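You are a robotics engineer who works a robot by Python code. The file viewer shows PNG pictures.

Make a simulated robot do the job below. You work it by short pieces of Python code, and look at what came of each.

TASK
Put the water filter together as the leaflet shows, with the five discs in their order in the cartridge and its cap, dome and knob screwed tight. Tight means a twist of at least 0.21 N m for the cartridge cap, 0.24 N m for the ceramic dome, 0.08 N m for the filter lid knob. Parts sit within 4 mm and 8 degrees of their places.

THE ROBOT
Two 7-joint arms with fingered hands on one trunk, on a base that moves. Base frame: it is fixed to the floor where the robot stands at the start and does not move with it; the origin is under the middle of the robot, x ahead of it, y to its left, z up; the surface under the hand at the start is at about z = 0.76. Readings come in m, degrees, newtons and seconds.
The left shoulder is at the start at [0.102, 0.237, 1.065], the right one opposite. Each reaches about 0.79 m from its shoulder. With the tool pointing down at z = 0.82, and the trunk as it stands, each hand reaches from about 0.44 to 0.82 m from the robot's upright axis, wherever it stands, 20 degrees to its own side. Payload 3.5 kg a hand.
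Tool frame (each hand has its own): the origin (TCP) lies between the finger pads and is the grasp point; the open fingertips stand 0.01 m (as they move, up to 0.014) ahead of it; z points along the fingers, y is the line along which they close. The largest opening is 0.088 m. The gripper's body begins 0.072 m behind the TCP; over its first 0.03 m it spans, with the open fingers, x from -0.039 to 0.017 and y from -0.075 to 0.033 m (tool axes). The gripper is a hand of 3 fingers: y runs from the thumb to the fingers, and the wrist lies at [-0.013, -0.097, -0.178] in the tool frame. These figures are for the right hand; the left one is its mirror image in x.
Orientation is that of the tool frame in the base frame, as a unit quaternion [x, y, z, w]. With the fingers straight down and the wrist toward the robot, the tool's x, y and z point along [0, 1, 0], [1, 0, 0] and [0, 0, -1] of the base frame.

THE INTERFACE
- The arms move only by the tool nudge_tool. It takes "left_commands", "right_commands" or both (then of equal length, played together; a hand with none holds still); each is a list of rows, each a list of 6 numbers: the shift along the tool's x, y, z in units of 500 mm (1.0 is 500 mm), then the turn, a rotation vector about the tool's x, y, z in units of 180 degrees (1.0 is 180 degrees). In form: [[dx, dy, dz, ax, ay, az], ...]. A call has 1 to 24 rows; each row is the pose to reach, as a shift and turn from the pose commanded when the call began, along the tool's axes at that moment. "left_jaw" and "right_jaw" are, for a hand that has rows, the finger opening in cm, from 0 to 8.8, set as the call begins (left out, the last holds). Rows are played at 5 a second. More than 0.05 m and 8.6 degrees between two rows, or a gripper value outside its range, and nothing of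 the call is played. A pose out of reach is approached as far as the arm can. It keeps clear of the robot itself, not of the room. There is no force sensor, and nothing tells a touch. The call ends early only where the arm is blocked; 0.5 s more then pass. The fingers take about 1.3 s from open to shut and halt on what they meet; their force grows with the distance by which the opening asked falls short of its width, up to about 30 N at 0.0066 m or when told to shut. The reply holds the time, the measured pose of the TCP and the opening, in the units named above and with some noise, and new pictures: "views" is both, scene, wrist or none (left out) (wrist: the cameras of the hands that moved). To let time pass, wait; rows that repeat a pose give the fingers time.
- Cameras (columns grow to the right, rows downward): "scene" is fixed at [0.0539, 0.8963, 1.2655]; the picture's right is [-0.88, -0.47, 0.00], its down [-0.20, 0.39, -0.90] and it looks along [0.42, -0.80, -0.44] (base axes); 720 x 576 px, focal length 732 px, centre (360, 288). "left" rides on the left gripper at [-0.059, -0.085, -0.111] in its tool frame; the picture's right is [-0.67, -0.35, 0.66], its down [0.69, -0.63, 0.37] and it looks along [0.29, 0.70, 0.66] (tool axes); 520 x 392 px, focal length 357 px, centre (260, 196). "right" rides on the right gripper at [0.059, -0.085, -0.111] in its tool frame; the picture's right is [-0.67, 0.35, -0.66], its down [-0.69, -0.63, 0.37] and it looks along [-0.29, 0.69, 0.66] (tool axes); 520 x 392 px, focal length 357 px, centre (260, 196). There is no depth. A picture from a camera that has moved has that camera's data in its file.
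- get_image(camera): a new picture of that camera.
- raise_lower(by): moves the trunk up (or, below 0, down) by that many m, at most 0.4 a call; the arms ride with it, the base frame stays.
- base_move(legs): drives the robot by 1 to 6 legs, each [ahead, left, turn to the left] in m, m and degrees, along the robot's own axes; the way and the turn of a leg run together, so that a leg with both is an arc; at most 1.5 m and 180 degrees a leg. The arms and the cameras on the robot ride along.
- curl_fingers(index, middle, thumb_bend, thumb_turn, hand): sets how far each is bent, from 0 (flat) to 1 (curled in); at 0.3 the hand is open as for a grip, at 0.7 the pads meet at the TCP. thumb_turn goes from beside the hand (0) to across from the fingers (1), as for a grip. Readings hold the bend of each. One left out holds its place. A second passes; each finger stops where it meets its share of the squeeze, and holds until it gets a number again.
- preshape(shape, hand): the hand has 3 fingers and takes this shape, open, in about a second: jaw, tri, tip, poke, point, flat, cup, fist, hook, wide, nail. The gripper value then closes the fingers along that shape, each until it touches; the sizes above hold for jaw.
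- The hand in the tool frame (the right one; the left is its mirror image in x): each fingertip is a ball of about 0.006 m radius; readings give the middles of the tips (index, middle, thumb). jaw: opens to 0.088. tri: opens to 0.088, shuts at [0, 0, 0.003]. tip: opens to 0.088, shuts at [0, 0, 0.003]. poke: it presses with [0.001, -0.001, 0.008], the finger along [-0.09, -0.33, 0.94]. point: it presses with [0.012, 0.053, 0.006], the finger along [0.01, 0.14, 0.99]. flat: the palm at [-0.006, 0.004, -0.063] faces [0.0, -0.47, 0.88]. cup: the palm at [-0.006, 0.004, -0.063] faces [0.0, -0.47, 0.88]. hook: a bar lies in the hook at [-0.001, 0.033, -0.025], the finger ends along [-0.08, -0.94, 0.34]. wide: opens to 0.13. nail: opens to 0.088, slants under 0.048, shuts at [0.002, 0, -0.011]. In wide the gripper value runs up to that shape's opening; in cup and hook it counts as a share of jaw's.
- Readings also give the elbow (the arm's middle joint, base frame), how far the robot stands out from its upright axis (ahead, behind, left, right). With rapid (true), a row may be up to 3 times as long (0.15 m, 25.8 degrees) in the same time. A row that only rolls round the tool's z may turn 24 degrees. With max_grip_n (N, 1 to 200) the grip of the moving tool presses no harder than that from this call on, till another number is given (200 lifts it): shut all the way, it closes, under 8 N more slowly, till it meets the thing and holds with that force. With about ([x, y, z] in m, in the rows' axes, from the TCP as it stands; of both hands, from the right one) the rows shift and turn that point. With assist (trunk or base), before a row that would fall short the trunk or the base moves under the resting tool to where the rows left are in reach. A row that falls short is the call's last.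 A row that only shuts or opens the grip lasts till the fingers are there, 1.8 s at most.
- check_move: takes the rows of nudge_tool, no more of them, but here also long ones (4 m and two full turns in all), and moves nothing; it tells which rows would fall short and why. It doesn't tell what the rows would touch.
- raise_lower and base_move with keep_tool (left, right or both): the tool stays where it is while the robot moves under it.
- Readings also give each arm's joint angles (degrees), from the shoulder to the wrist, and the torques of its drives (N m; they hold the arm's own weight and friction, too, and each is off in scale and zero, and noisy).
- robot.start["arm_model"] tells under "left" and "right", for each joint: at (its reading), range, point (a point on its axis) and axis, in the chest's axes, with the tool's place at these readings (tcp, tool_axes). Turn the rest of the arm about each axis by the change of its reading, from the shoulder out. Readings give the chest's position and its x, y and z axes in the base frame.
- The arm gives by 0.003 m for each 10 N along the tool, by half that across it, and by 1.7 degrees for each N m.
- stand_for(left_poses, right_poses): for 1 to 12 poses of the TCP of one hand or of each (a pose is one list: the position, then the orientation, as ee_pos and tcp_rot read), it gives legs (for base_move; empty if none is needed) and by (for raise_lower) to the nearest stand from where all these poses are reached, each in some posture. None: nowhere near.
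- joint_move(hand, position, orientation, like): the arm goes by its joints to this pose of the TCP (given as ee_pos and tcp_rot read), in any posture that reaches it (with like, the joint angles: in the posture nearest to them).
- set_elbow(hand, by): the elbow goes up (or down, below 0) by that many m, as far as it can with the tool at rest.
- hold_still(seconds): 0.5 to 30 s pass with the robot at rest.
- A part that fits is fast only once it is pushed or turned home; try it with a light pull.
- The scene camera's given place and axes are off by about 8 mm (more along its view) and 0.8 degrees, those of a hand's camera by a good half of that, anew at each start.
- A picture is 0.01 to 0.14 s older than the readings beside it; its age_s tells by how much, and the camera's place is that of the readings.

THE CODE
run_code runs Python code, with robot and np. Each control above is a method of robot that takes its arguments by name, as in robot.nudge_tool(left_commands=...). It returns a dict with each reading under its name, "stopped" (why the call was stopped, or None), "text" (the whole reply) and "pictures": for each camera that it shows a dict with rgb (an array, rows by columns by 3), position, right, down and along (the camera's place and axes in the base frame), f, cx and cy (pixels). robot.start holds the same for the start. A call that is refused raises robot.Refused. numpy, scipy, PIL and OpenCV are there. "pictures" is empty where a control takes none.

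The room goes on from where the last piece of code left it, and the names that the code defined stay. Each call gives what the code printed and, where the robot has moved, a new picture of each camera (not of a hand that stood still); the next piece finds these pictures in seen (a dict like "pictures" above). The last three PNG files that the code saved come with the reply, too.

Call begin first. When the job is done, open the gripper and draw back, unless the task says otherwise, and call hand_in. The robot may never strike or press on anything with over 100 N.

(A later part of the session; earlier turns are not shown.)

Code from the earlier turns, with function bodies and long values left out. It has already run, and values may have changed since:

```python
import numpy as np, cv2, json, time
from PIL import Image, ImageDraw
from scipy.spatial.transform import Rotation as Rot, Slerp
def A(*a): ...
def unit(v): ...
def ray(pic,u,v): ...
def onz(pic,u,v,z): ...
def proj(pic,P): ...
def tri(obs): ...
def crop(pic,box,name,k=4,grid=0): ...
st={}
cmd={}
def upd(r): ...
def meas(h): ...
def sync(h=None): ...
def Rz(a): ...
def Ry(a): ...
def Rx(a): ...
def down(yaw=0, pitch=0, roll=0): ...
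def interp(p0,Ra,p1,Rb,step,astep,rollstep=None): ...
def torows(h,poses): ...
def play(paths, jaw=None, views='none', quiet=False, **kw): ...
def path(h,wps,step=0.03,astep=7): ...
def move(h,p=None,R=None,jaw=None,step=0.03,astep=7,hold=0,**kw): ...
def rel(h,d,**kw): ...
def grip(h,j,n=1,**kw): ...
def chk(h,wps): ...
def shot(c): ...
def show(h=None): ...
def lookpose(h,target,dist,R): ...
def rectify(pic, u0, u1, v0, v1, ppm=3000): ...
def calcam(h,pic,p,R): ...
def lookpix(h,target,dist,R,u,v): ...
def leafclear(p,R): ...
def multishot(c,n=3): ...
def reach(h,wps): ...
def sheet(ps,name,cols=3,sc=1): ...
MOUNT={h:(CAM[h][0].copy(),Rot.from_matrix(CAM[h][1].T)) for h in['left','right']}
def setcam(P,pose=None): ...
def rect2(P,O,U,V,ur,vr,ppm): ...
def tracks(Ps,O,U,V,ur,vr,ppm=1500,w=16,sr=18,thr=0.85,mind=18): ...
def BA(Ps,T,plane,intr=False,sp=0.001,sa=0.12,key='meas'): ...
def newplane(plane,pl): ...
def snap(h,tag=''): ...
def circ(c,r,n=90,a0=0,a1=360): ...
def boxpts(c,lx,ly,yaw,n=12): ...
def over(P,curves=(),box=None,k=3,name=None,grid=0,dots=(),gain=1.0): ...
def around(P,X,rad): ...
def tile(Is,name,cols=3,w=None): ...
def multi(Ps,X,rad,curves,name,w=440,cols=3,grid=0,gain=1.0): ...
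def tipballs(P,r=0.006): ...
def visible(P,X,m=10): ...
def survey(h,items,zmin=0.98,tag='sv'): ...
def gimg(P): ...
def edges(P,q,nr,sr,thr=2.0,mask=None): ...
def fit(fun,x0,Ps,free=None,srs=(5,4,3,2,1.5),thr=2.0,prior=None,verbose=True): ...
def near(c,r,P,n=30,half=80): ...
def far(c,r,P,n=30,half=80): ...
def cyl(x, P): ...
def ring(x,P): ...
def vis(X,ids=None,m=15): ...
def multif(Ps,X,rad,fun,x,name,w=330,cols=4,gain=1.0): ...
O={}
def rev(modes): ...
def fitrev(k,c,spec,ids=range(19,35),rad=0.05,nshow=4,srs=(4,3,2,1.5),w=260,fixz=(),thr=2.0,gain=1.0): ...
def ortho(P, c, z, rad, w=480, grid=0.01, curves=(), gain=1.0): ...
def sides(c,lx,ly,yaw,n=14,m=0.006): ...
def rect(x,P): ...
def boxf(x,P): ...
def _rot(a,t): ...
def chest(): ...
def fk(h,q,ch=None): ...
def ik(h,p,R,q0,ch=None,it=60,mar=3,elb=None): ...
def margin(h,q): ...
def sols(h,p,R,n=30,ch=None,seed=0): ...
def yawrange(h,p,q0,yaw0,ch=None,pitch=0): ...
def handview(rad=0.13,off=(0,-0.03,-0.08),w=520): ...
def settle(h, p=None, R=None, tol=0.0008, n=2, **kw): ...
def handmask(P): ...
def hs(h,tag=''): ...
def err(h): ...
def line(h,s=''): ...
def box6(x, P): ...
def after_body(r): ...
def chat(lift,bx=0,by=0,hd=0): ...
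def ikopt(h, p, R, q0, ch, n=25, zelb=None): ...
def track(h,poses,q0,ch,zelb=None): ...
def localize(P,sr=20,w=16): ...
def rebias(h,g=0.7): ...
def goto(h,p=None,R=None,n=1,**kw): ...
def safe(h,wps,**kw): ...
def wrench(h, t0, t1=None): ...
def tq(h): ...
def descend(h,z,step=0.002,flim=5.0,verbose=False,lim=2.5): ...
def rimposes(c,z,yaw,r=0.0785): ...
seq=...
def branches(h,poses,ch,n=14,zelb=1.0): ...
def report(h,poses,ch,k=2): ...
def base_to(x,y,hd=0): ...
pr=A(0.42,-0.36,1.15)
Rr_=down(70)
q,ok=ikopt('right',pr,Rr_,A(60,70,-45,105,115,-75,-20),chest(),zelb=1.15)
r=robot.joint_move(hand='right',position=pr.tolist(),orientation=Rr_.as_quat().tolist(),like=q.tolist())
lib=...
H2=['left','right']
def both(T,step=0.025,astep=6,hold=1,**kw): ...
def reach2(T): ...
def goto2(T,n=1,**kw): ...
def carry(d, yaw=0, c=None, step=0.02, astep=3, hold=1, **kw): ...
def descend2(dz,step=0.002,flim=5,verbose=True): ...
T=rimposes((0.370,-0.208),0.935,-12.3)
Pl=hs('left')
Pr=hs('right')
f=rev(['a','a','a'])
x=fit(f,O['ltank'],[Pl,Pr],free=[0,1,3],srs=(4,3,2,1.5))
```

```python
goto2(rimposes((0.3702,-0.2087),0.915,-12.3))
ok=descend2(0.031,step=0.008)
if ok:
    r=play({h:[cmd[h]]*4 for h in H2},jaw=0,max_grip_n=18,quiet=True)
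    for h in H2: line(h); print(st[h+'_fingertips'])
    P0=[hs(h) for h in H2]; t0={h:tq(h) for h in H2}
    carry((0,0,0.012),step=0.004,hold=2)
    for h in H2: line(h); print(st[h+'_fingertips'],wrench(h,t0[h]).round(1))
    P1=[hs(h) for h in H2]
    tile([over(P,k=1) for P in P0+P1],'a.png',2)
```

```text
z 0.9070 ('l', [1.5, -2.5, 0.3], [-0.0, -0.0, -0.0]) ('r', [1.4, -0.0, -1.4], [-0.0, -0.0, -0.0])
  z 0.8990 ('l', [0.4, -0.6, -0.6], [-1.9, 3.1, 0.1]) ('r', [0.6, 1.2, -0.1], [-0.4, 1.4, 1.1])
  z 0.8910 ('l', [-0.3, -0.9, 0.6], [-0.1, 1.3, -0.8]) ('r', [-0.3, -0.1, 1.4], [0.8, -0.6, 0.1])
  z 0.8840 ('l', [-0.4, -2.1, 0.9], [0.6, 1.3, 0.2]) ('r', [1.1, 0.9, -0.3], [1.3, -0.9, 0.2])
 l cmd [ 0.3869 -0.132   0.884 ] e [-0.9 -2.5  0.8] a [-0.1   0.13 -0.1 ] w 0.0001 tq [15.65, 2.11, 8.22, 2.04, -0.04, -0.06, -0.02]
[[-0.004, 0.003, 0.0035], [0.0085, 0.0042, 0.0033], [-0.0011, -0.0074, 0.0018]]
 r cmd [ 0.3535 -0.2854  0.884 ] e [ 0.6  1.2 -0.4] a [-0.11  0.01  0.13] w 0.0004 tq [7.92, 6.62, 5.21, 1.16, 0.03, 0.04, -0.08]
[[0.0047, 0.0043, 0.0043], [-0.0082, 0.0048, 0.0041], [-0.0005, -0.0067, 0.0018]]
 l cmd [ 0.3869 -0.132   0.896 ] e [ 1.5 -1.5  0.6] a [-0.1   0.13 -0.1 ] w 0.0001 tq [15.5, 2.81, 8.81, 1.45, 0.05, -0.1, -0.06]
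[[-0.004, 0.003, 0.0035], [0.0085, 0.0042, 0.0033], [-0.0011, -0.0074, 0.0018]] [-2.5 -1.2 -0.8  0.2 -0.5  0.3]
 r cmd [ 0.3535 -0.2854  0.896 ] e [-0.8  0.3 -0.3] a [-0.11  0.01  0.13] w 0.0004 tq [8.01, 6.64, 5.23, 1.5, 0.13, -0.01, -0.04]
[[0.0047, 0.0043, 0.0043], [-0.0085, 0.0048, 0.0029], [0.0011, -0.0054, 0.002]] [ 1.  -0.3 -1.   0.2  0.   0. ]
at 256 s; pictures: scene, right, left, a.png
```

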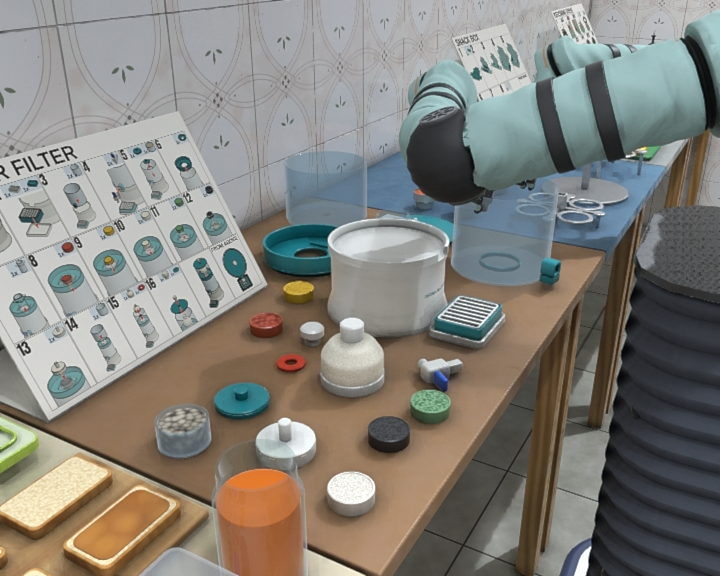

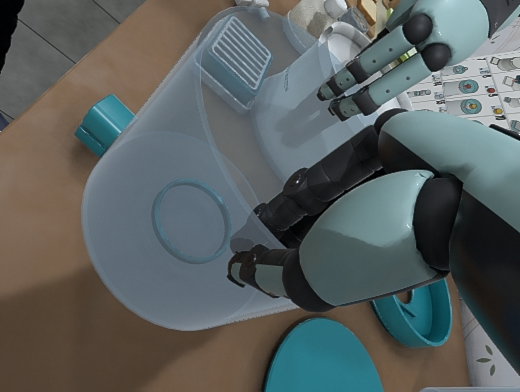

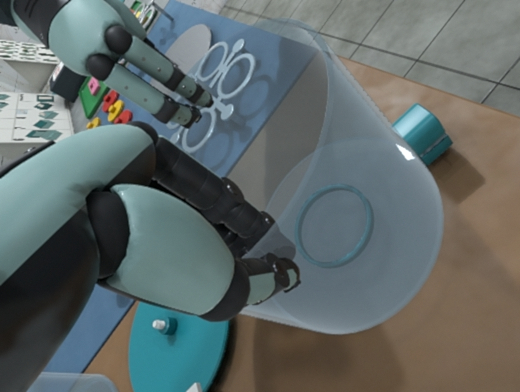

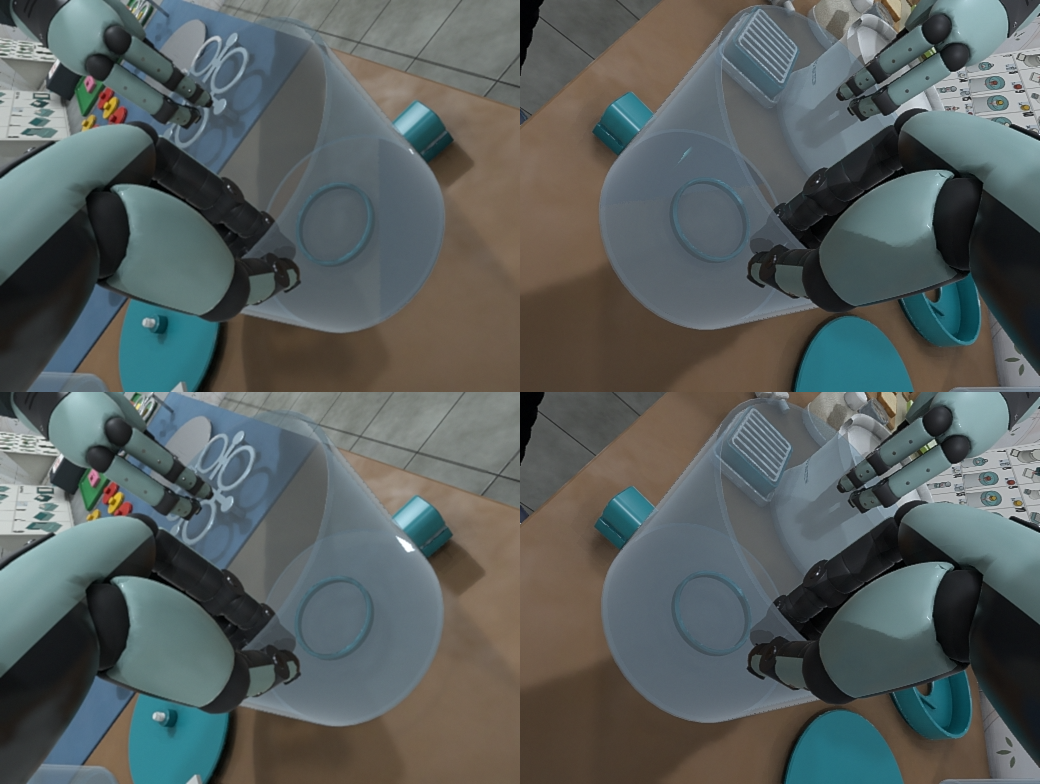

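```python
carry((0,0,0.118),step=0.02)
c=(cmd['left'][0]+cmd['right'][0])/2; print(c)
r=carry((0.480-c[0],-0.0034-c[1],0),yaw=10.0,step=0.015,hold=2); show()
c=(meas('left')[0]+meas('right')[0])/2; print(c)
Pl=hs('left');Pr=hs('right');Sx=snap('scene')
zb=c[2]-0.125
def tankf(x,P): return [near((x[0],x[1],x[2]),0.080,P,n=40),circ((x[0],x[1],x[2]+0.005),0.0342,40)]
def basef(x,P): return [near((x[0],x[1],x[2]),0.0872,P,n=40)]
xt=fit(tankf,(c[0],c[1],zb),[Pl,Pr,Sx],srs=(4,3,2,1.5))
tile([over(P,tankf(xt,P)+[circ((0.4801,-0.0034,0.871),0.0872)],k=2) for P in(Pl,Pr)],'a.png',2,w=780)
over(Sx,tankf(xt,Sx)+[circ((0.4801,-0.0034,0.871),0.0872)],(310,150,490,290),6,'b.png')
```

```text
[ 0.3702 -0.2087  1.014 ]
left p [0.484  0.0745 1.0162] err mm [ 0.8497 -0.5368  2.2   ] aerr [ 0.11 -0.   -0.11] w 0.0001 q [72.8, 56.5, -50.8, 86.5, 137.4, -90.6, -23.8] elb [0.2666, 0.3402, 1.151]
right p [ 0.4771 -0.0787  1.0133] err mm [ 0.2503  3.1368 -0.7   ] aerr [-0.12 -0.11 -0.34] w 0.0004 q [75.4, 34.1, -46.6, 84.5, 116.9, -89.8, -2.4] elb [0.3122, -0.3944, 1.1178]
[ 0.4806 -0.0021  1.0148]
   n 166 med 0.57 [ 0.4835 -0.0027  0.8877]
at 262 s; pictures: scene, right, left, a.png, b.png
```

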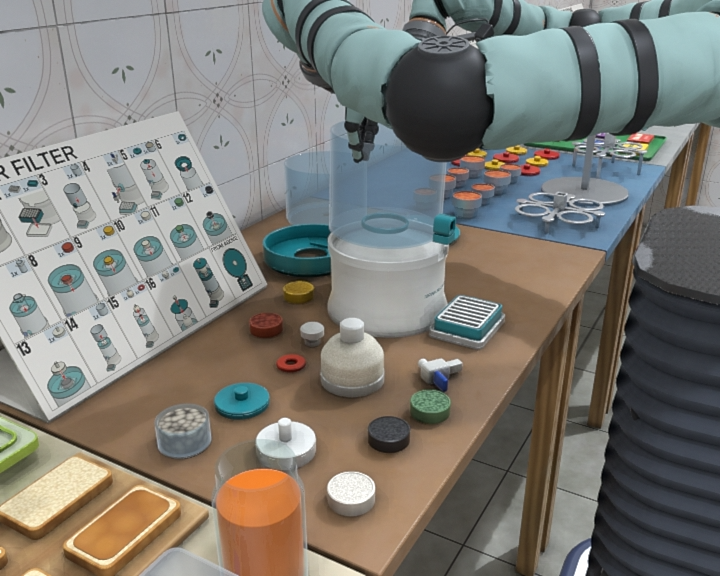

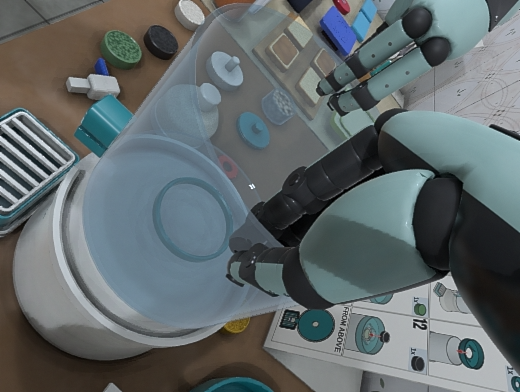

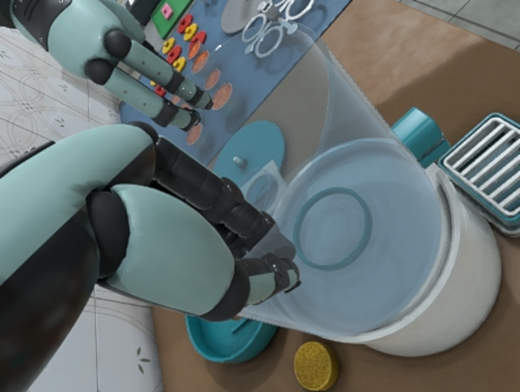

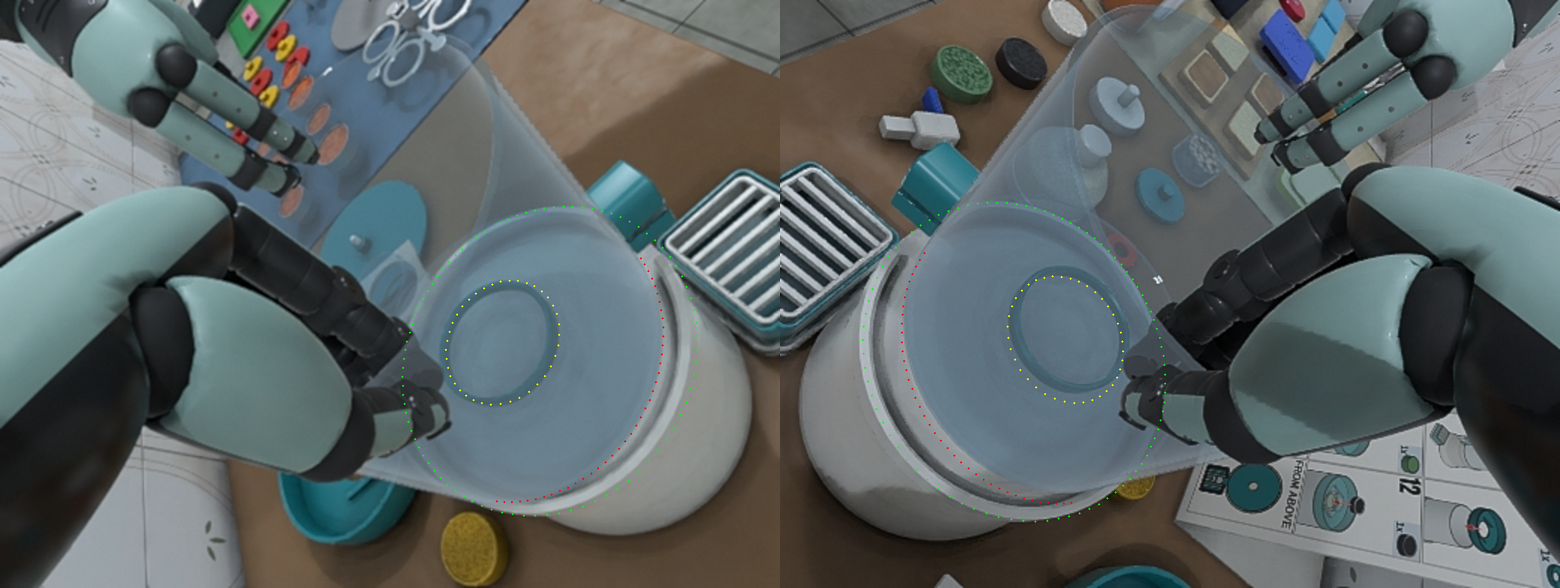

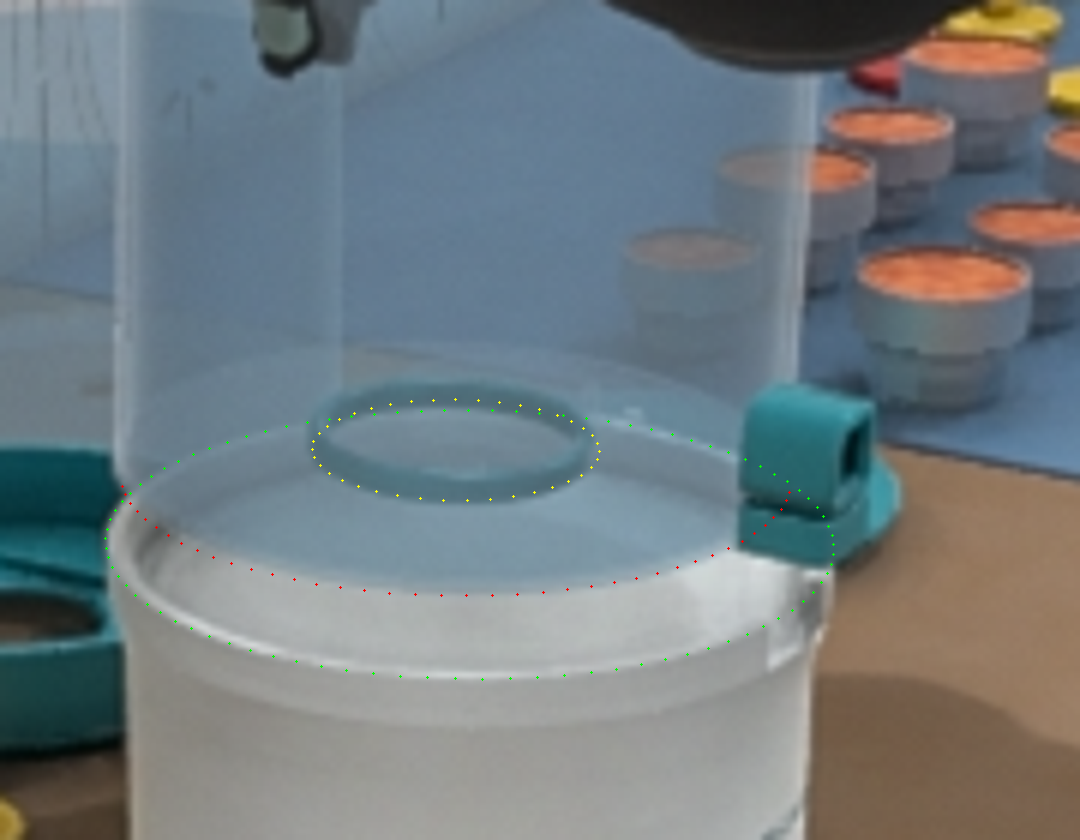

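```python
T={h:(cmd[h][0]+A(-0.003,-0.001,-0.011)+(A(0,0,-0.0015) if h=='left' else A(0,0,0.0005)),cmd[h][1]) for h in H2}
both(T,step=0.005,hold=2); show()
Pl=hs('left');Pr=hs('right');Sx=snap('scene')
c=(meas('left')[0]+meas('right')[0])/2; zb=c[2]-0.1255; print(c,zb)
bc=(0.4801,-0.0034)
tile([ortho(P,bc,z,0.115,w=700,curves=[circ((*bc,z),r) for r in rs]) for z,rs in((zb,[0.08]),(0.871,[0.0872])) for P in(Pl,Pr)],'a.png',2)
```

```text
left p [0.4811 0.0722 1.0017] err mm [ 0.9497 -1.8368  0.2   ] aerr [ 0.11 -0.   -0.11] w 0.0001 q [71.3, 55.9, -50.9, 87.5, 135.5, -89.0, -24.2] elb [0.2655, 0.3404, 1.14]
right p [ 0.4731 -0.0831  1.0019] err mm [-0.7497 -0.2632 -1.6   ] aerr [-0.12 -0.11 -0.34] w 0.0004 q [73.7, 34.7, -46.7, 86.2, 115.8, -89.0, -2.6] elb [0.3109, -0.4007, 1.1104]
[ 0.4771 -0.0054  1.0018] 0.8763000000000001
at 264 s; pictures: scene, right, left, a.png
```

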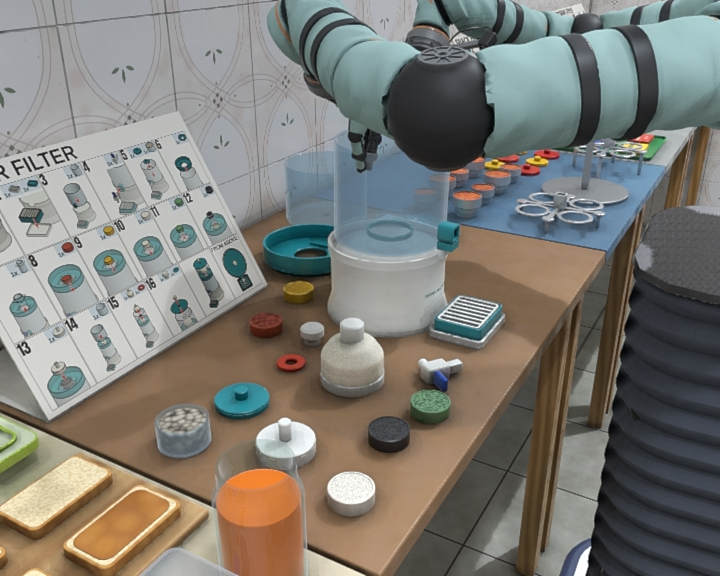

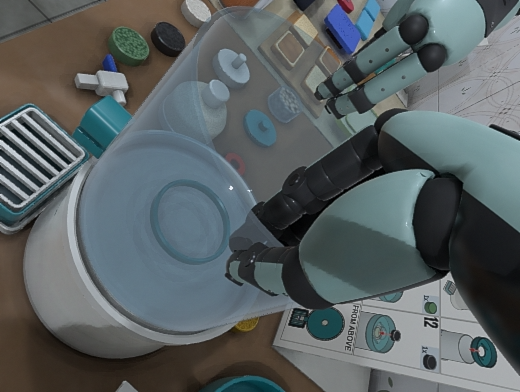

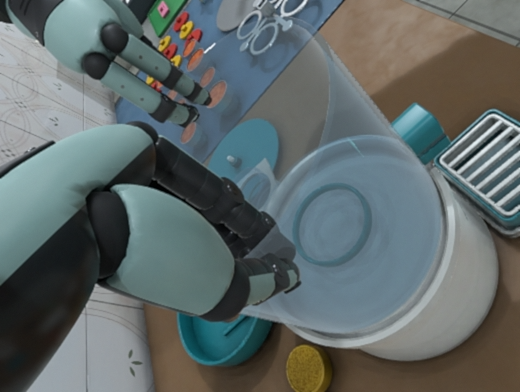

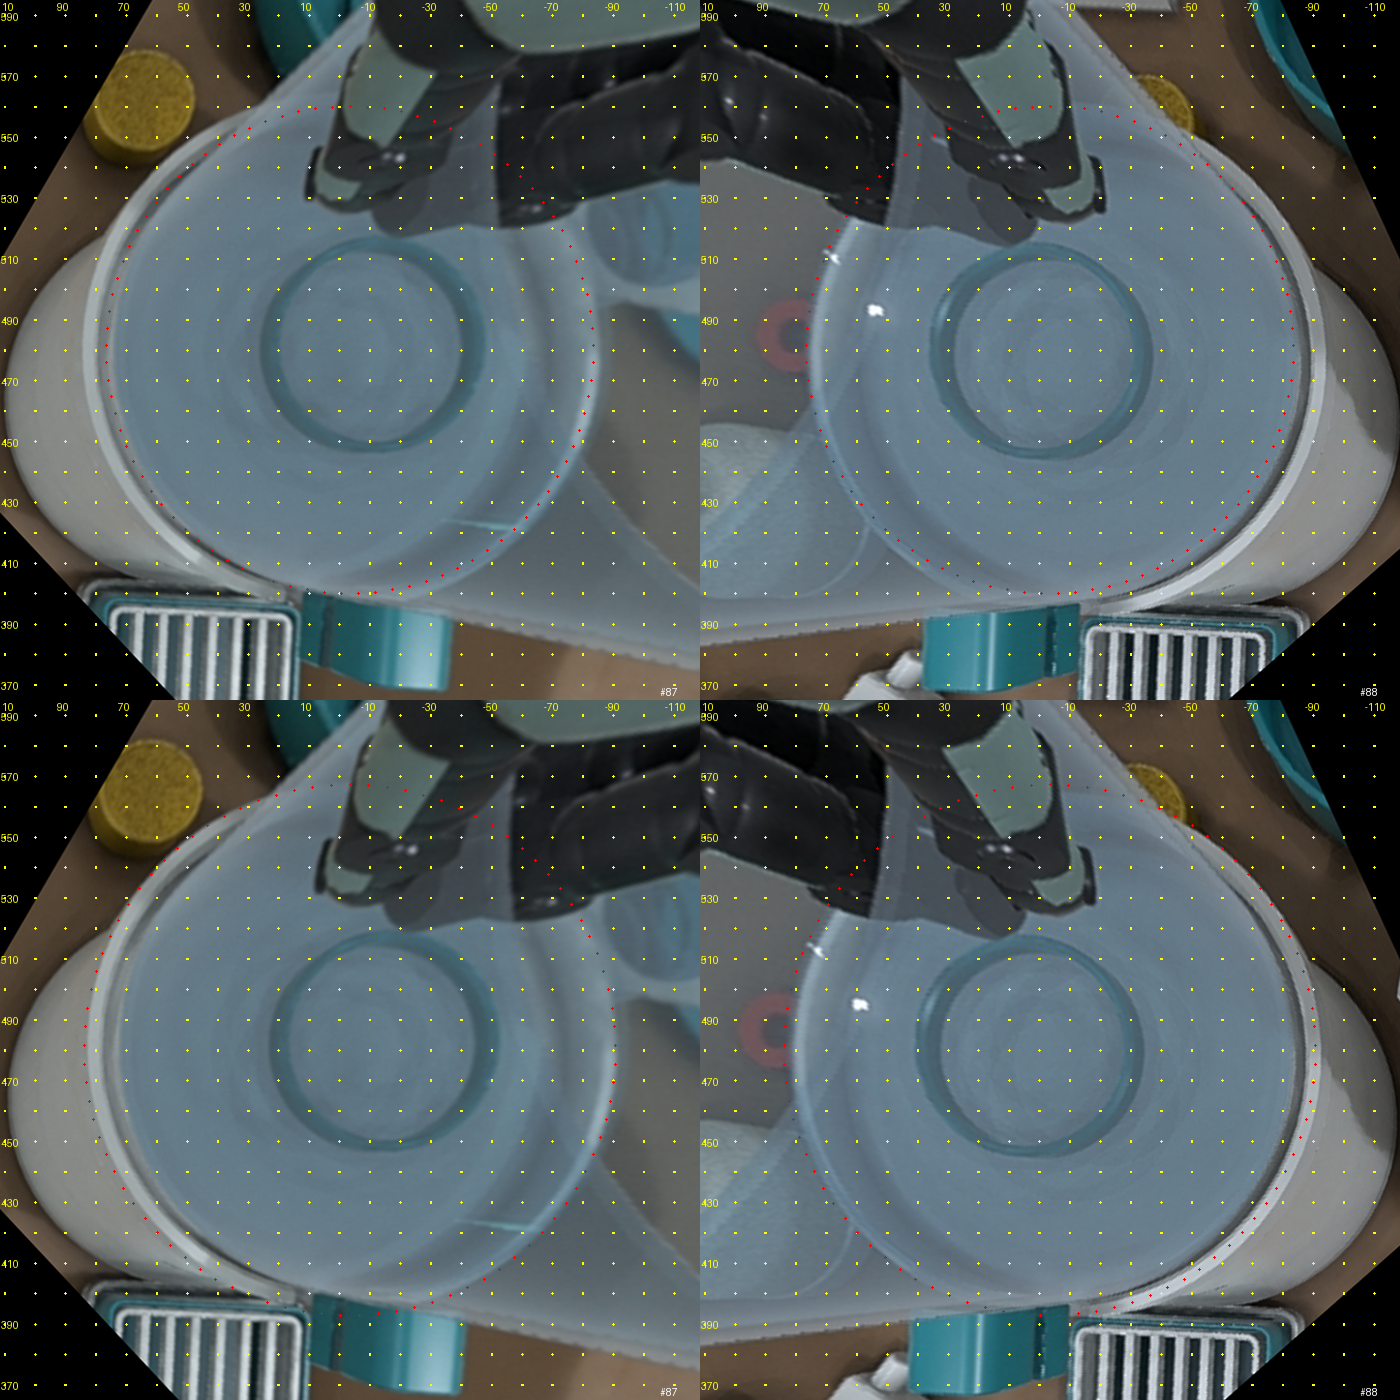

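```python
carry((0.0005,0.0024,0),yaw=0.7)
descend2(0.020,step=0.002,flim=6); show()
Pl=hs('left');Pr=hs('right');Sx=snap('scene')
c=(meas('left')[0]+meas('right')[0])/2; print(c,c[2]-0.1255)
crop(Sx,(310,170,490,290),'a.png',6)
```

```text
z 0.9995 ('l', [-0.9, -1.0, 1.2], [-0.0, -0.0, -0.0]) ('r', [-1.5, 1.2, -1.1], [-0.0, -0.0, -0.0])
  z 0.9975 ('l', [-1.4, -1.8, 2.2], [1.6, 0.5, -0.1]) ('r', [-0.5, 0.6, -1.1], [2.6, 2.5, 0.9])
  z 0.9955 ('l', [-1.2, -2.1, 1.0], [3.2, 0.3, -0.4]) ('r', [-1.1, 1.7, -0.5], [-1.2, -1.3, 0.0])
  z 0.9935 ('l', [-0.5, -3.1, 1.3], [-1.5, 2.1, 0.5]) ('r', [1.4, 0.9, -0.4], [-1.9, -2.5, 0.4])
  z 0.9915 ('l', [-1.4, -1.4, 1.0], [-0.2, 0.4, 0.0]) ('r', [-0.2, 1.4, -0.7], [0.9, 0.3, 1.3])
  z 0.9895 ('l', [-1.0, -2.1, 0.0], [0.6, -0.8, -0.1]) ('r', [-0.5, 0.9, -0.3], [3.6, 3.0, 2.2])
  z 0.9875 ('l', [0.0, -2.6, 0.9], [0.2, -1.5, -0.6]) ('r', [0.6, 0.9, 0.2], [1.0, 0.1, 0.8])
  z 0.9855 ('l', [-0.6, -3.6, 1.9], [1.6, 0.3, -1.2]) ('r', [0.2, 0.8, -0.5], [3.0, 0.7, 1.4])
  z 0.9835 ('l', [0.1, -3.6, 2.5], [6.4, -0.9, 2.9]) ('r', [1.0, 0.9, -0.5], [3.4, 1.4, 2.2])
  z 0.9815 ('l', [-0.1, -2.6, 3.0], [6.3, -0.1, 5.9]) ('r', [0.7, 0.5, 0.6], [5.5, -0.1, 4.0])
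left p [0.4796 0.0739 0.9845] err mm [-0.0918 -2.5694  3.    ] aerr [-0.    0.    0.11] w 0.0001 q [69.0, 55.7, -50.7, 87.9, 133.2, -87.0, -25.3] elb [0.2594, 0.3431, 1.132]
right p [ 0.476  -0.08    0.9841] err mm [0.6918 0.4694 0.6   ] aerr [-0.23  0.12 -0.23] w 0.0004 q [72.1, 33.3, -47.1, 84.6, 114.3, -88.0, -5.4] elb [0.307, -0.3966, 1.0973]
[ 0.4778 -0.0031  0.9843] 0.8588
at 270 s; pictures: scene, right, left, a.png
```

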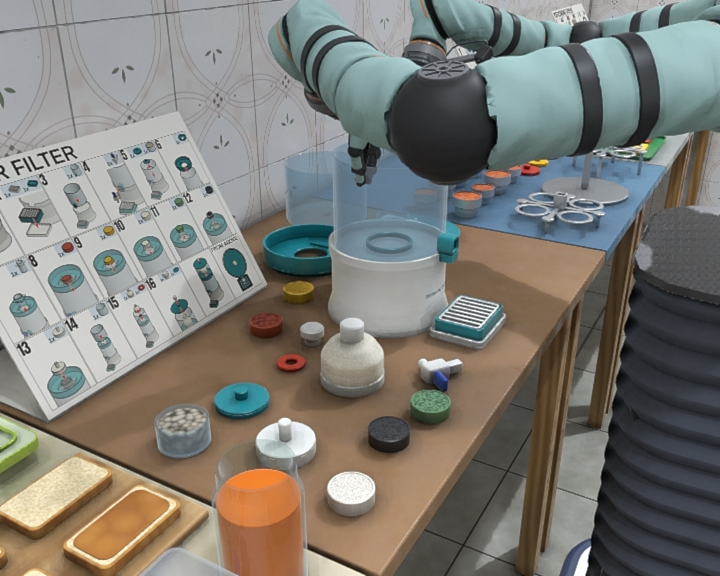

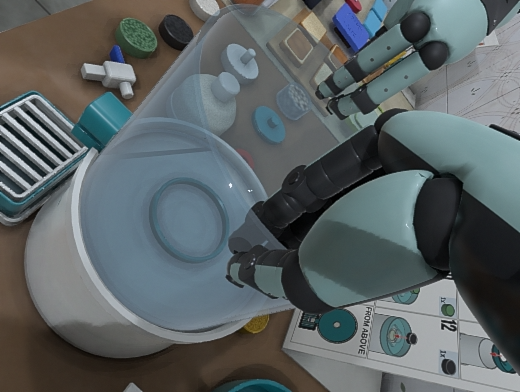

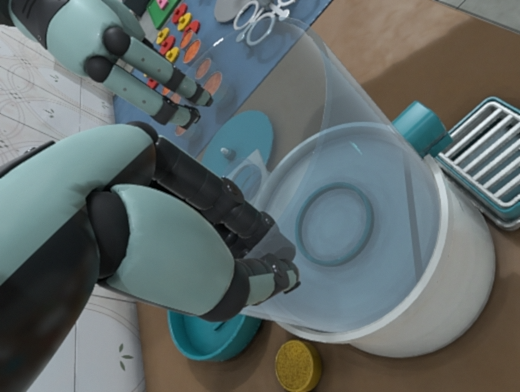

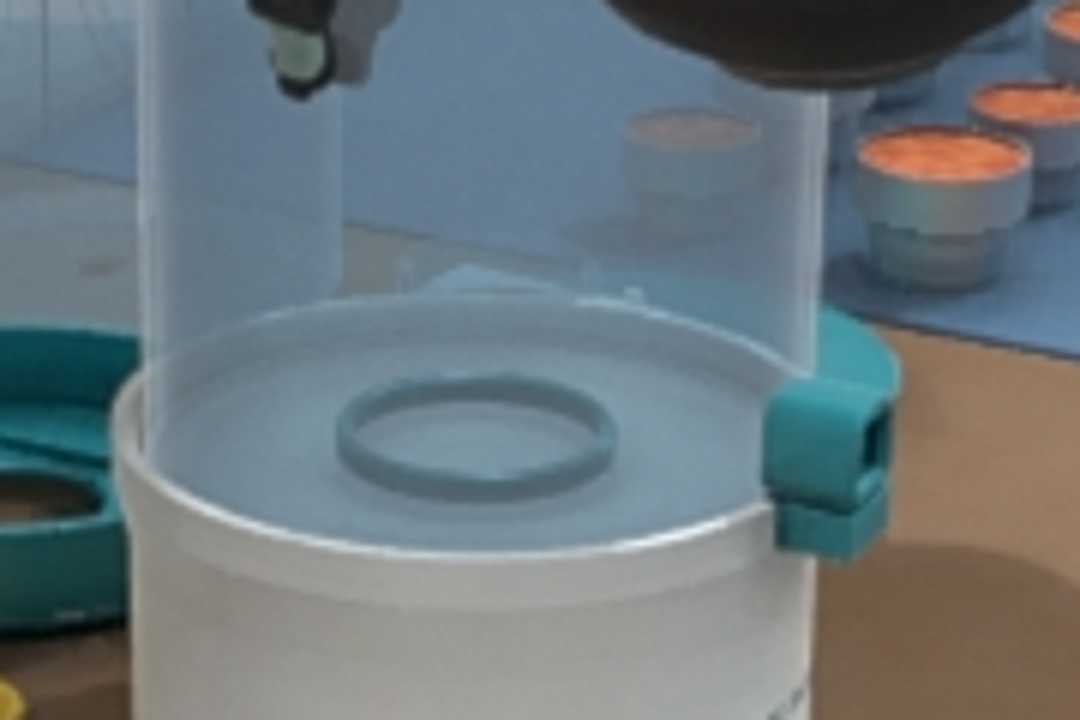

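```python
carry((0,0,0.0015))
play({h:[cmd[h]]*3 for h in H2},jaw=3.5,quiet=True)
carry((0,0,0.05),step=0.015)
for h in H2: rebias(h)
Pl=hs('left');Pr=hs('right');Sx=snap('scene')
def tk(x,P): return [circ((x[0],x[1],x[2]),0.080,80),circ((x[3],x[4],x[5]),0.0342,40)]
x=fit(tk,(0.479,-0.003,0.999,0.48,-0.003,0.865),[Pl,Pr,Sx],srs=(4,3,2,1.5))
xb=fit(basef,(0.4801,-0.0034,0.871),[Pl,Pr,Sx],free=[0,1],srs=(3,2,1.5))
tile([over(P,tk(x,P)+basef(xb,P),k=2) for P in(Pl,Pr)],'a.png',2,w=780)
```

```text
n 220 med 0.48 [ 0.4794 -0.0037  0.9997  0.477  -0.0022  0.8675]
   n 90 med 0.23 [ 0.4788 -0.0032  0.871 ]
at 274 s; pictures: scene, right, left, a.png
```

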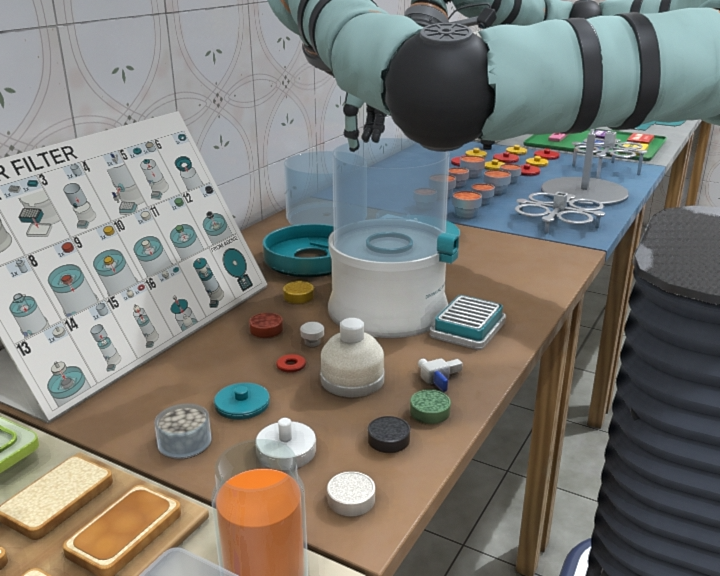

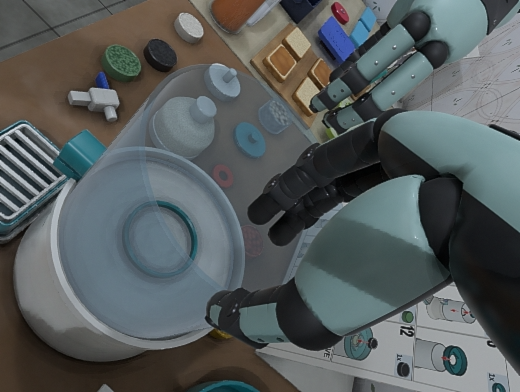

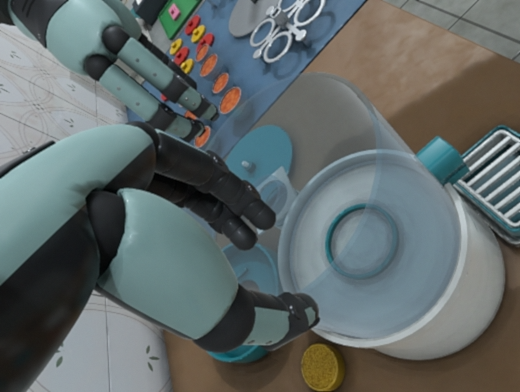

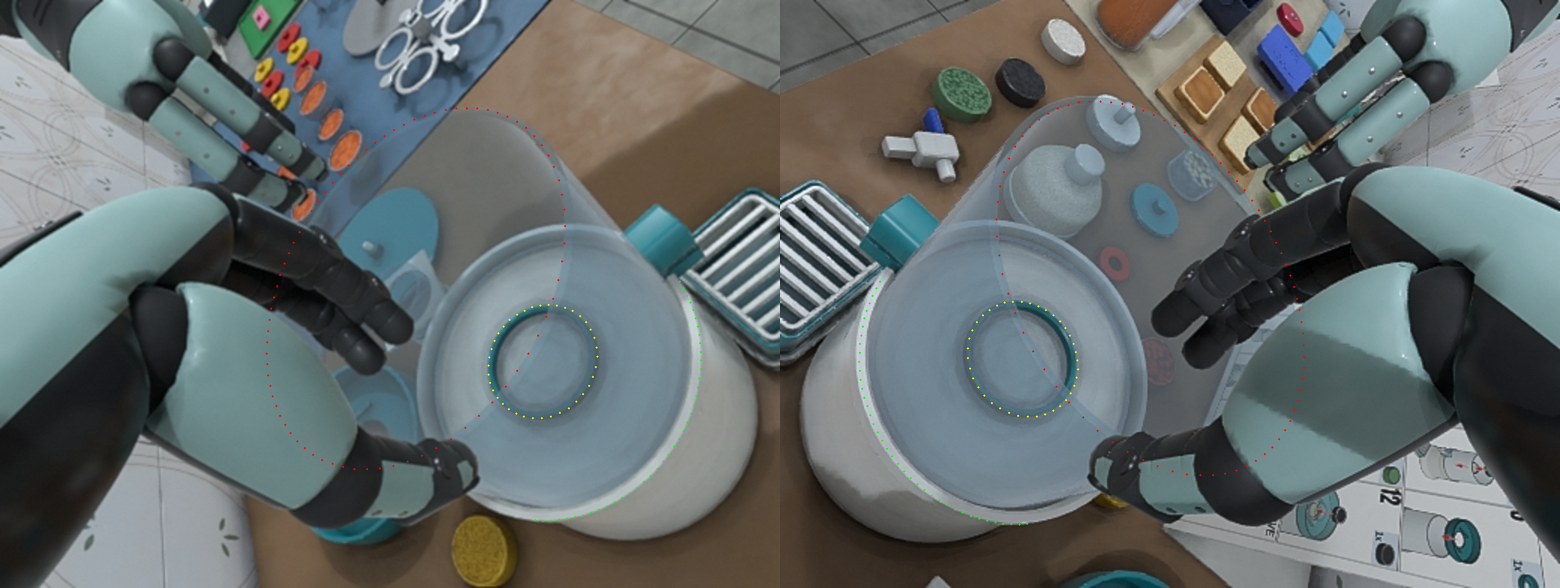

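```python
def Rtool(y,z): y=unit(y);z=unit(z); return Rot.from_matrix(np.array([np.cross(y,z),y,z]).T)
Rins=Rz(-2.3)*Rtool((0,0,-1),(0,-1,0))
pick=((0.338,0.140,0.772),down(-37.8)); ins=((0.364,0.002,0.882),Rins)
print(np.degrees((Rins*pick[1].inv()).magnitude()))
for lift,bx,by in[(0.1,-0.04,-0.08),(0.0,-0.1,0.0),(0.1,-0.1,0.0),(0.0,-0.15,0.1),(0.1,-0.05,0.1)]:
    ch=chat(lift,bx,by); print(lift,bx,by)
    print('  pick'); report('left',[pick],ch,4); print('  ins'); report('left',[ins],ch,4)
    print('  both'); report('left',[pick,((0.33,0.16,0.93),down(-37.8)),((0.32,0.05,0.93),Rins),ins],ch,4)
```

```text
142.21836978345038
0.1 -0.04 -0.08
  pick
    left m 23 [[41, 73, -76, 121, 34, -38, 59], [41, 73, -76, 121, 34, -38, 59]] elb z 1.1
    left m 12 [[87, 64, -134, 120, 152, 35, -74], [87, 64, -134, 120, 152, 35, -74]] elb z 1.19
    left m 5 [[29, 70, -60, 121, -159, 43, -156], [29, 70, -60, 121, -159, 43, -156]] elb z 1.06
    left m 3 [[7, 52, -28, 119, -156, 61, 169], [7, 52, -28, 119, -156, 61, 169]] elb z 0.97
  ins
    left m 36 [[47, 63, -65, 108, 127, -44, 124], [47, 63, -65, 108, 127, -44, 124]] elb z 1.07
    left m 36 [[57, 65, -79, 108, -62, 35, -84], [57, 65, -79, 108, -62, 35, -84]] elb z 1.11
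    left m 3 [[19, -8, 16, 107, 157, 161, -149], [19, -8, 16, 107, 157, 161, -149]] elb z 0.88
  both
    left m 7 [[41, 73, -76, 121, 34, -38, 59], [47, 63, -66, 108, 127, -44, 124]] elb z 1.07
    left m 5 [[29, 70, -60, 121, -159, 43, -156], [58, 65, -80, 108, -62, 35, -85]] elb z 1.06
0.0 -0.1 0.0
  pick
    left m 11 [[89, 72, -99, 133, 46, -50, 83], [89, 72, -99, 133, 46, -50, 83]] elb z 1.08
    left m 7 [[74, 73, -82, 133, -157, 57, -137], [74, 73, -82, 133, -157, 57, -137]] elb z 1.04
    left m 3 [[22, 9, -4, 130, 161, 124, 123], [22, 9, -4, 130, 161, 124, 123]] elb z 0.77
    left m 3 [[24, -20, 12, 130, 132, 138, 84], [24, -20, 12, 130, 132, 138, 84]] elb z 0.78
  ins
    left m 30 [[89, 64, -87, 114, 133, -31, 136], [89, 64, -87, 114, 133, -31, 136]] elb z 1.07
    left m 30 [[94, 64, -93, 114, -55, 27, -64], [94, 64, -93, 114, -55, 27, -64]] elb z 1.09
    left m 3 [[40, -7, 7, 112, 124, -161, -161], [40, -7, 7, 112, 124, -161, -161]] elb z 0.8
    left m 3 [[40, -7, 8, 112, 161, 161, -124], [40, -7, 8, 112, 161, 161, -124]] elb z 0.8
  both
    left m 5 [[89, 72, -99, 133, 46, -50, 83], [88, 64, -86, 114, 132, -31, 137]] elb z 1.06
    left m 4 [[74, 73, -82, 133, -157, 57, -137], [94, 64, -93, 114, -56, 27, -64]] elb z 1.04
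0.1 -0.1 0.0
  pick
    left m 34 [[62, 58, -90, 110, 37, -42, 71], [62, 58, -90, 110, 37, -42, 71]] elb z 1.09
    left m 6 [[99, 41, -141, 109, 157, 36, -55], [99, 41, -141, 109, 157, 36, -55]] elb z 1.21
    left m 3 [[50, 57, -75, 110, -161, 48, -147], [50, 57, -75, 110, -161, 48, -147]] elb z 1.06
    left m 3 [[12, -20, 14, 108, 156, 102, 97], [12, -20, 14, 108, 156, 102, 97]] elb z 0.89
  ins
    left m 51 [[69, 49, -86, 93, -57, 34, -82], [69, 49, -86, 93, -57, 34, -82]] elb z 1.1
    left m 37 [[60, 48, -73, 93, 127, -43, 127], [60, 48, -73, 93, 127, -43, 127]] elb z 1.07
    left m 3 [[32, -20, 22, 92, 151, 147, -144], [32, -20, 22, 92, 151, 147, -144]] elb z 0.92
  both
    left m 16 [[62, 58, -90, 110, 37, -42, 71], [60, 48, -73, 93, 128, -42, 127]] elb z 1.07
    left m 3 [[50, 57, -75, 110, -161, 48, -147], [69, 49, -86, 93, -58, 34, -81]] elb z 1.06
0.0 -0.15 0.1
  pick
    left m 27 [[98, 51, -100, 117, 54, -53, 89], [98, 51, -100, 117, 54, -53, 89]] elb z 1.08
    left m 10 [[97, 51, -100, 117, -154, 53, -120], [97, 51, -100, 117, -154, 53, -120]] elb z 1.08
    left m 3 [[30, -20, -1, 115, 137, 120, 110], [30, -20, -1, 115, 137, 120, 110]] elb z 0.79
  ins
    left m 49 [[101, 44, -95, 95, -49, 27, -63], [101, 44, -95, 95, -49, 27, -63]] elb z 1.09
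    left m 30 [[95, 44, -88, 95, 134, -32, 140], [95, 44, -88, 95, 134, -32, 140]] elb z 1.06
    left m 3 [[51, -20, 10, 93, 159, 141, -115], [51, -20, 10, 93, 159, 141, -115]] elb z 0.84
  both
    left m 19 [[98, 51, -100, 117, 54, -53, 89], [95, 44, -88, 95, 134, -32, 140]] elb z 1.06
    left m 10 [[97, 51, -100, 117, -154, 53, -120], [100, 44, -95, 95, -49, 27, -63]] elb z 1.08
0.1 -0.05 0.1
  pick
    left m 29 [[69, 42, -99, 115, 33, -60, 96], [69, 42, -99, 115, 33, -60, 96]] elb z 1.08
    left m 3 [[-1, -20, -11, 112, 152, 92, 118], [-1, -20, -11, 112, 152, 92, 118]] elb z 0.89
  ins
    left m 46 [[74, 37, -92, 98, -81, 20, -43], [74, 37, -92, 98, -81, 20, -43]] elb z 1.1
    left m 39 [[81, 37, -100, 98, 123, -12, 133], [81, 37, -100, 98, 123, -12, 133]] elb z 1.13
  both
    left m 9 [[69, 42, -99, 115, 33, -60, 96], [81, 37, -100, 98, 123, -12, 134]] elb z 1.08
at 274 s; pictures: none, as the robot has not moved
```

```python
carry((0,0,0.04))
both({'left':(A(0.42,0.16,1.10),down(-60)),'right':(A(0.42,-0.30,1.10),down(50))})
base_to(-0.11,0.0); show()
sock=A(0.374,0.001,0.880)
Rv=down(20,35); pv=lookpix('right',sock,0.23,Rv,130,170); print(pv,reach('right',[((pv[0],pv[1]-0.05,1.05),Rv),(pv,Rv)]))
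Rv2=down(45,25); pv2=lookpix('right',sock,0.22,Rv2,130,170); print(pv2,reach('right',[((pv[0],pv[1]-0.05,1.05),Rv),(pv,Rv),(pv2,Rv2)]))
```

```text
base [-0.1084, -0.0021, -0.1]
left p [0.347  0.2355 1.0993] err mm [0. 0. 0.] aerr [0. 0. 0.] w 0.0361 q [71.6, 86.2, -47.1, 111.9, 133.3, -75.2, 4.4] elb [0.0886, 0.5012, 1.2245]
right p [ 0.3458 -0.2236  1.1015] err mm [0. 0. 0.] aerr [0. 0. 0.] w 0.0338 q [62.3, 80.4, -32.7, 116.1, 122.4, -82.6, 25.3] elb [0.1005, -0.503, 1.1924]
[ 0.3152 -0.0838  0.9141] (False, 'right hand would fall short: row 1, 2 (row 1: joint 4 at its end (1 is at the shoulder); short by 0.03 m and 13.0 degrees; another posture of the arm reaches the last pose; with assist the robot looks for a place from which the rows are in reach)\nright fingertips at the last pose, as now bent (base frame): [[0.335, -0.071, 0.923], [0.34, -0.085, 0.923], [0.299, -0.09, 0.896]]')
[ 0.3677 -0.0894  0.9232] (False, 'right hand would fall short: row 1, 2 (row 1: joint 4 at its end (1 is at the shoulder); short by 0.03 m and 13.0 degrees; another posture of the arm reaches the last pose; with assist the robot looks for a place from which the rows are in reach)\nright fingertips at the last pose, as now bent (base frame): [[0.382, -0.069, 0.928], [0.392, -0.08, 0.928], [0.354, -0.103, 0.909]]')
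at 280 s; pictures: scene, right, left
```

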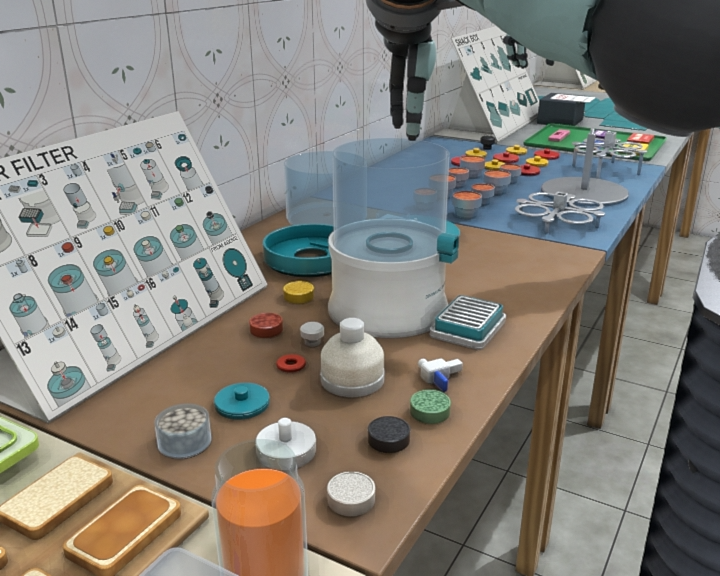

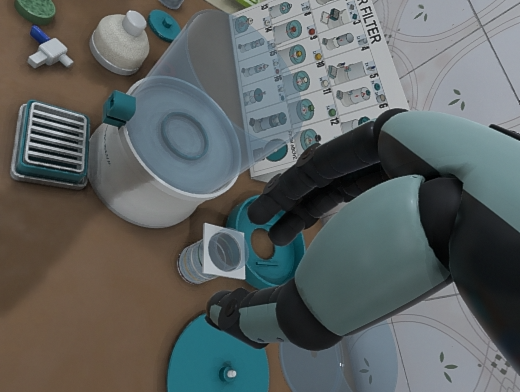

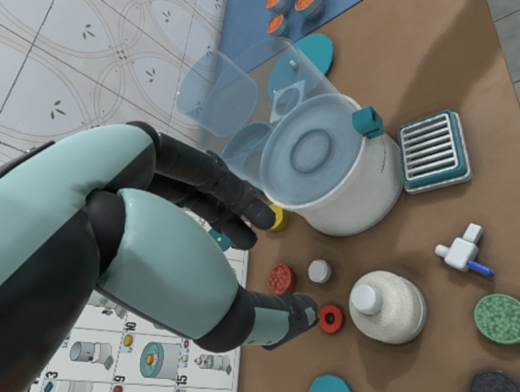

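```python
TC=A(0.478,-0.003)
HP={'right':np.array([(0,0.03,0.01),(0,-0.03,0.01),(0,0.05,-0.03),(-0.02,0.035,-0.07),(0.02,0.035,-0.07),(0.059,-0.085,-0.105)])}
HP['left']=HP['right']*[-1,1,1]
def clear_tower(h,p,R,top=1.0):
    X=p+R.apply(HP[h]); d=np.hypot(X[:,0]-TC[0],X[:,1]-TC[1])-0.088
    return np.min(np.maximum(d,X[:,2]-top))
q0=A(st['right_joint angles']); res=[]
for yaw in(10,25,40):
  for pitch in(0,12,24):
    for uv in[(130,170),(180,100),(100,100),(220,140)]:
        R=down(yaw,pitch); p=lookpix('right',sock,0.22,R,*uv); c=p+R.apply(MOUNT['right'][0]); d=unit(sock-c)
        if clear_tower('right',p,R)<0.025 or p[2]<0.83: continue
        q,ok=ikopt('right',p,R,q0,chest(),n=6)
        if ok and margin('right',q).min()>8: res.append((round(d[0],2),yaw,pitch,uv,p.round(3),d.round(2),round(margin('right',q).min())))
for r_ in sorted(res,key=lambda a:-a[0])[:8]: print(r_)
```

```text
(np.float64(0.96), 10, 24, (220, 140), array([ 0.294, -0.049,  0.879]), array([ 0.96,  0.06, -0.28]), 14)
(np.float64(0.94), 10, 24, (180, 100), array([ 0.299, -0.081,  0.88 ]), array([ 0.94,  0.21, -0.28]), 12)
(np.float64(0.91), 25, 24, (220, 140), array([ 0.31 , -0.068,  0.879]), array([ 0.91,  0.31, -0.28]), 14)
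(np.float64(0.88), 10, 12, (220, 140), array([ 0.296, -0.049,  0.897]), array([ 0.88,  0.05, -0.47]), 14)
(np.float64(0.86), 10, 12, (180, 100), array([ 0.301, -0.081,  0.898]), array([ 0.86,  0.2 , -0.48]), 11)
(np.float64(0.86), 10, 24, (130, 170), array([ 0.318, -0.069,  0.924]), array([ 0.86,  0.16, -0.49]), 10)
(np.float64(0.85), 10, 24, (100, 100), array([ 0.319, -0.107,  0.908]), array([ 0.85,  0.33, -0.41]), 9)
(np.float64(0.85), 25, 24, (180, 100), array([ 0.323, -0.098,  0.88 ]), array([ 0.85,  0.45, -0.28]), 15)
at 280 s; pictures: none, as the robot has not moved
```

```python
Rv=down(25,24); pv=lookpix('right',sock,0.22,Rv,180,100)
Rv2=down(10,24); pv2=lookpix('right',sock,0.22,Rv2,180,100)
safe('right',[((0.35,-0.17,0.98),down(35,10)),(pv,Rv)],jaw=1.0); move('right',hold=2,quiet=True); show('right'); V1=hs('right')
safe('right',[(pv2,Rv2)]); move('right',hold=2,quiet=True); show('right'); V2=hs('right'); Sx=snap('scene')
lib=r'''
def front(P,c,yaw,rad,w=500,grid=0.005,curves=(),gain=1.0):
    # picture of an upright plane through c that faces the robot; +y to the left
    U=Rz(yaw).apply([0,-1,0]); V=A(0,0,1); ppm=w/(2*rad)
    im,mk,X=rect2(P,A(c),U,V,(-rad,rad),(-rad,rad),ppm); I=Image.fromarray(np.clip(im*gain,0,255).astype(np.uint8)); d=ImageDraw.Draw(I)
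    g=np.arange(-np.floor(rad/grid),np.floor(rad/grid)+1)*grid
    for i,a in enumerate(g):
        if i%2==0: d.text(((rad-a)*ppm-8,1),'%.0f'%(a*1000),fill=(255,255,0)); d.text((1,(rad-a)*ppm-5),'%.0f'%(a*1000),fill=(255,255,0))
        for b in g: u,v=(rad-a)*ppm,(rad-b)*ppm; d.ellipse([u-.8,v-.8,u+.8,v+.8],fill=(255,255,0))
    return I
'''
open('lib13.py','w').write(lib); exec(lib)
tile([front(P,sock,-2.3,0.03,gain=1.3) for P in(V1,V2,Sx)],'a.png')
```

```text
right p [ 0.3238 -0.0972  0.8772] err mm [ 0.5646  0.4714 -2.3633] aerr [-0.03  0.07  0.22] w 0.011 q [23.9, 45.0, -44.9, 130.5, 20.0, -67.9, 68.4] elb [0.0495, -0.4286, 0.9608]
right p [ 0.2996 -0.0815  0.8794] err mm [ 0.1729 -0.3296 -0.1633] aerr [ 0.05 -0.08 -0.04] w 0.011 q [17.1, 28.8, -46.0, 133.0, 8.6, -90.7, 77.5] elb [0.0198, -0.3618, 0.9031]
at 285 s; pictures: scene, right, a.png
```

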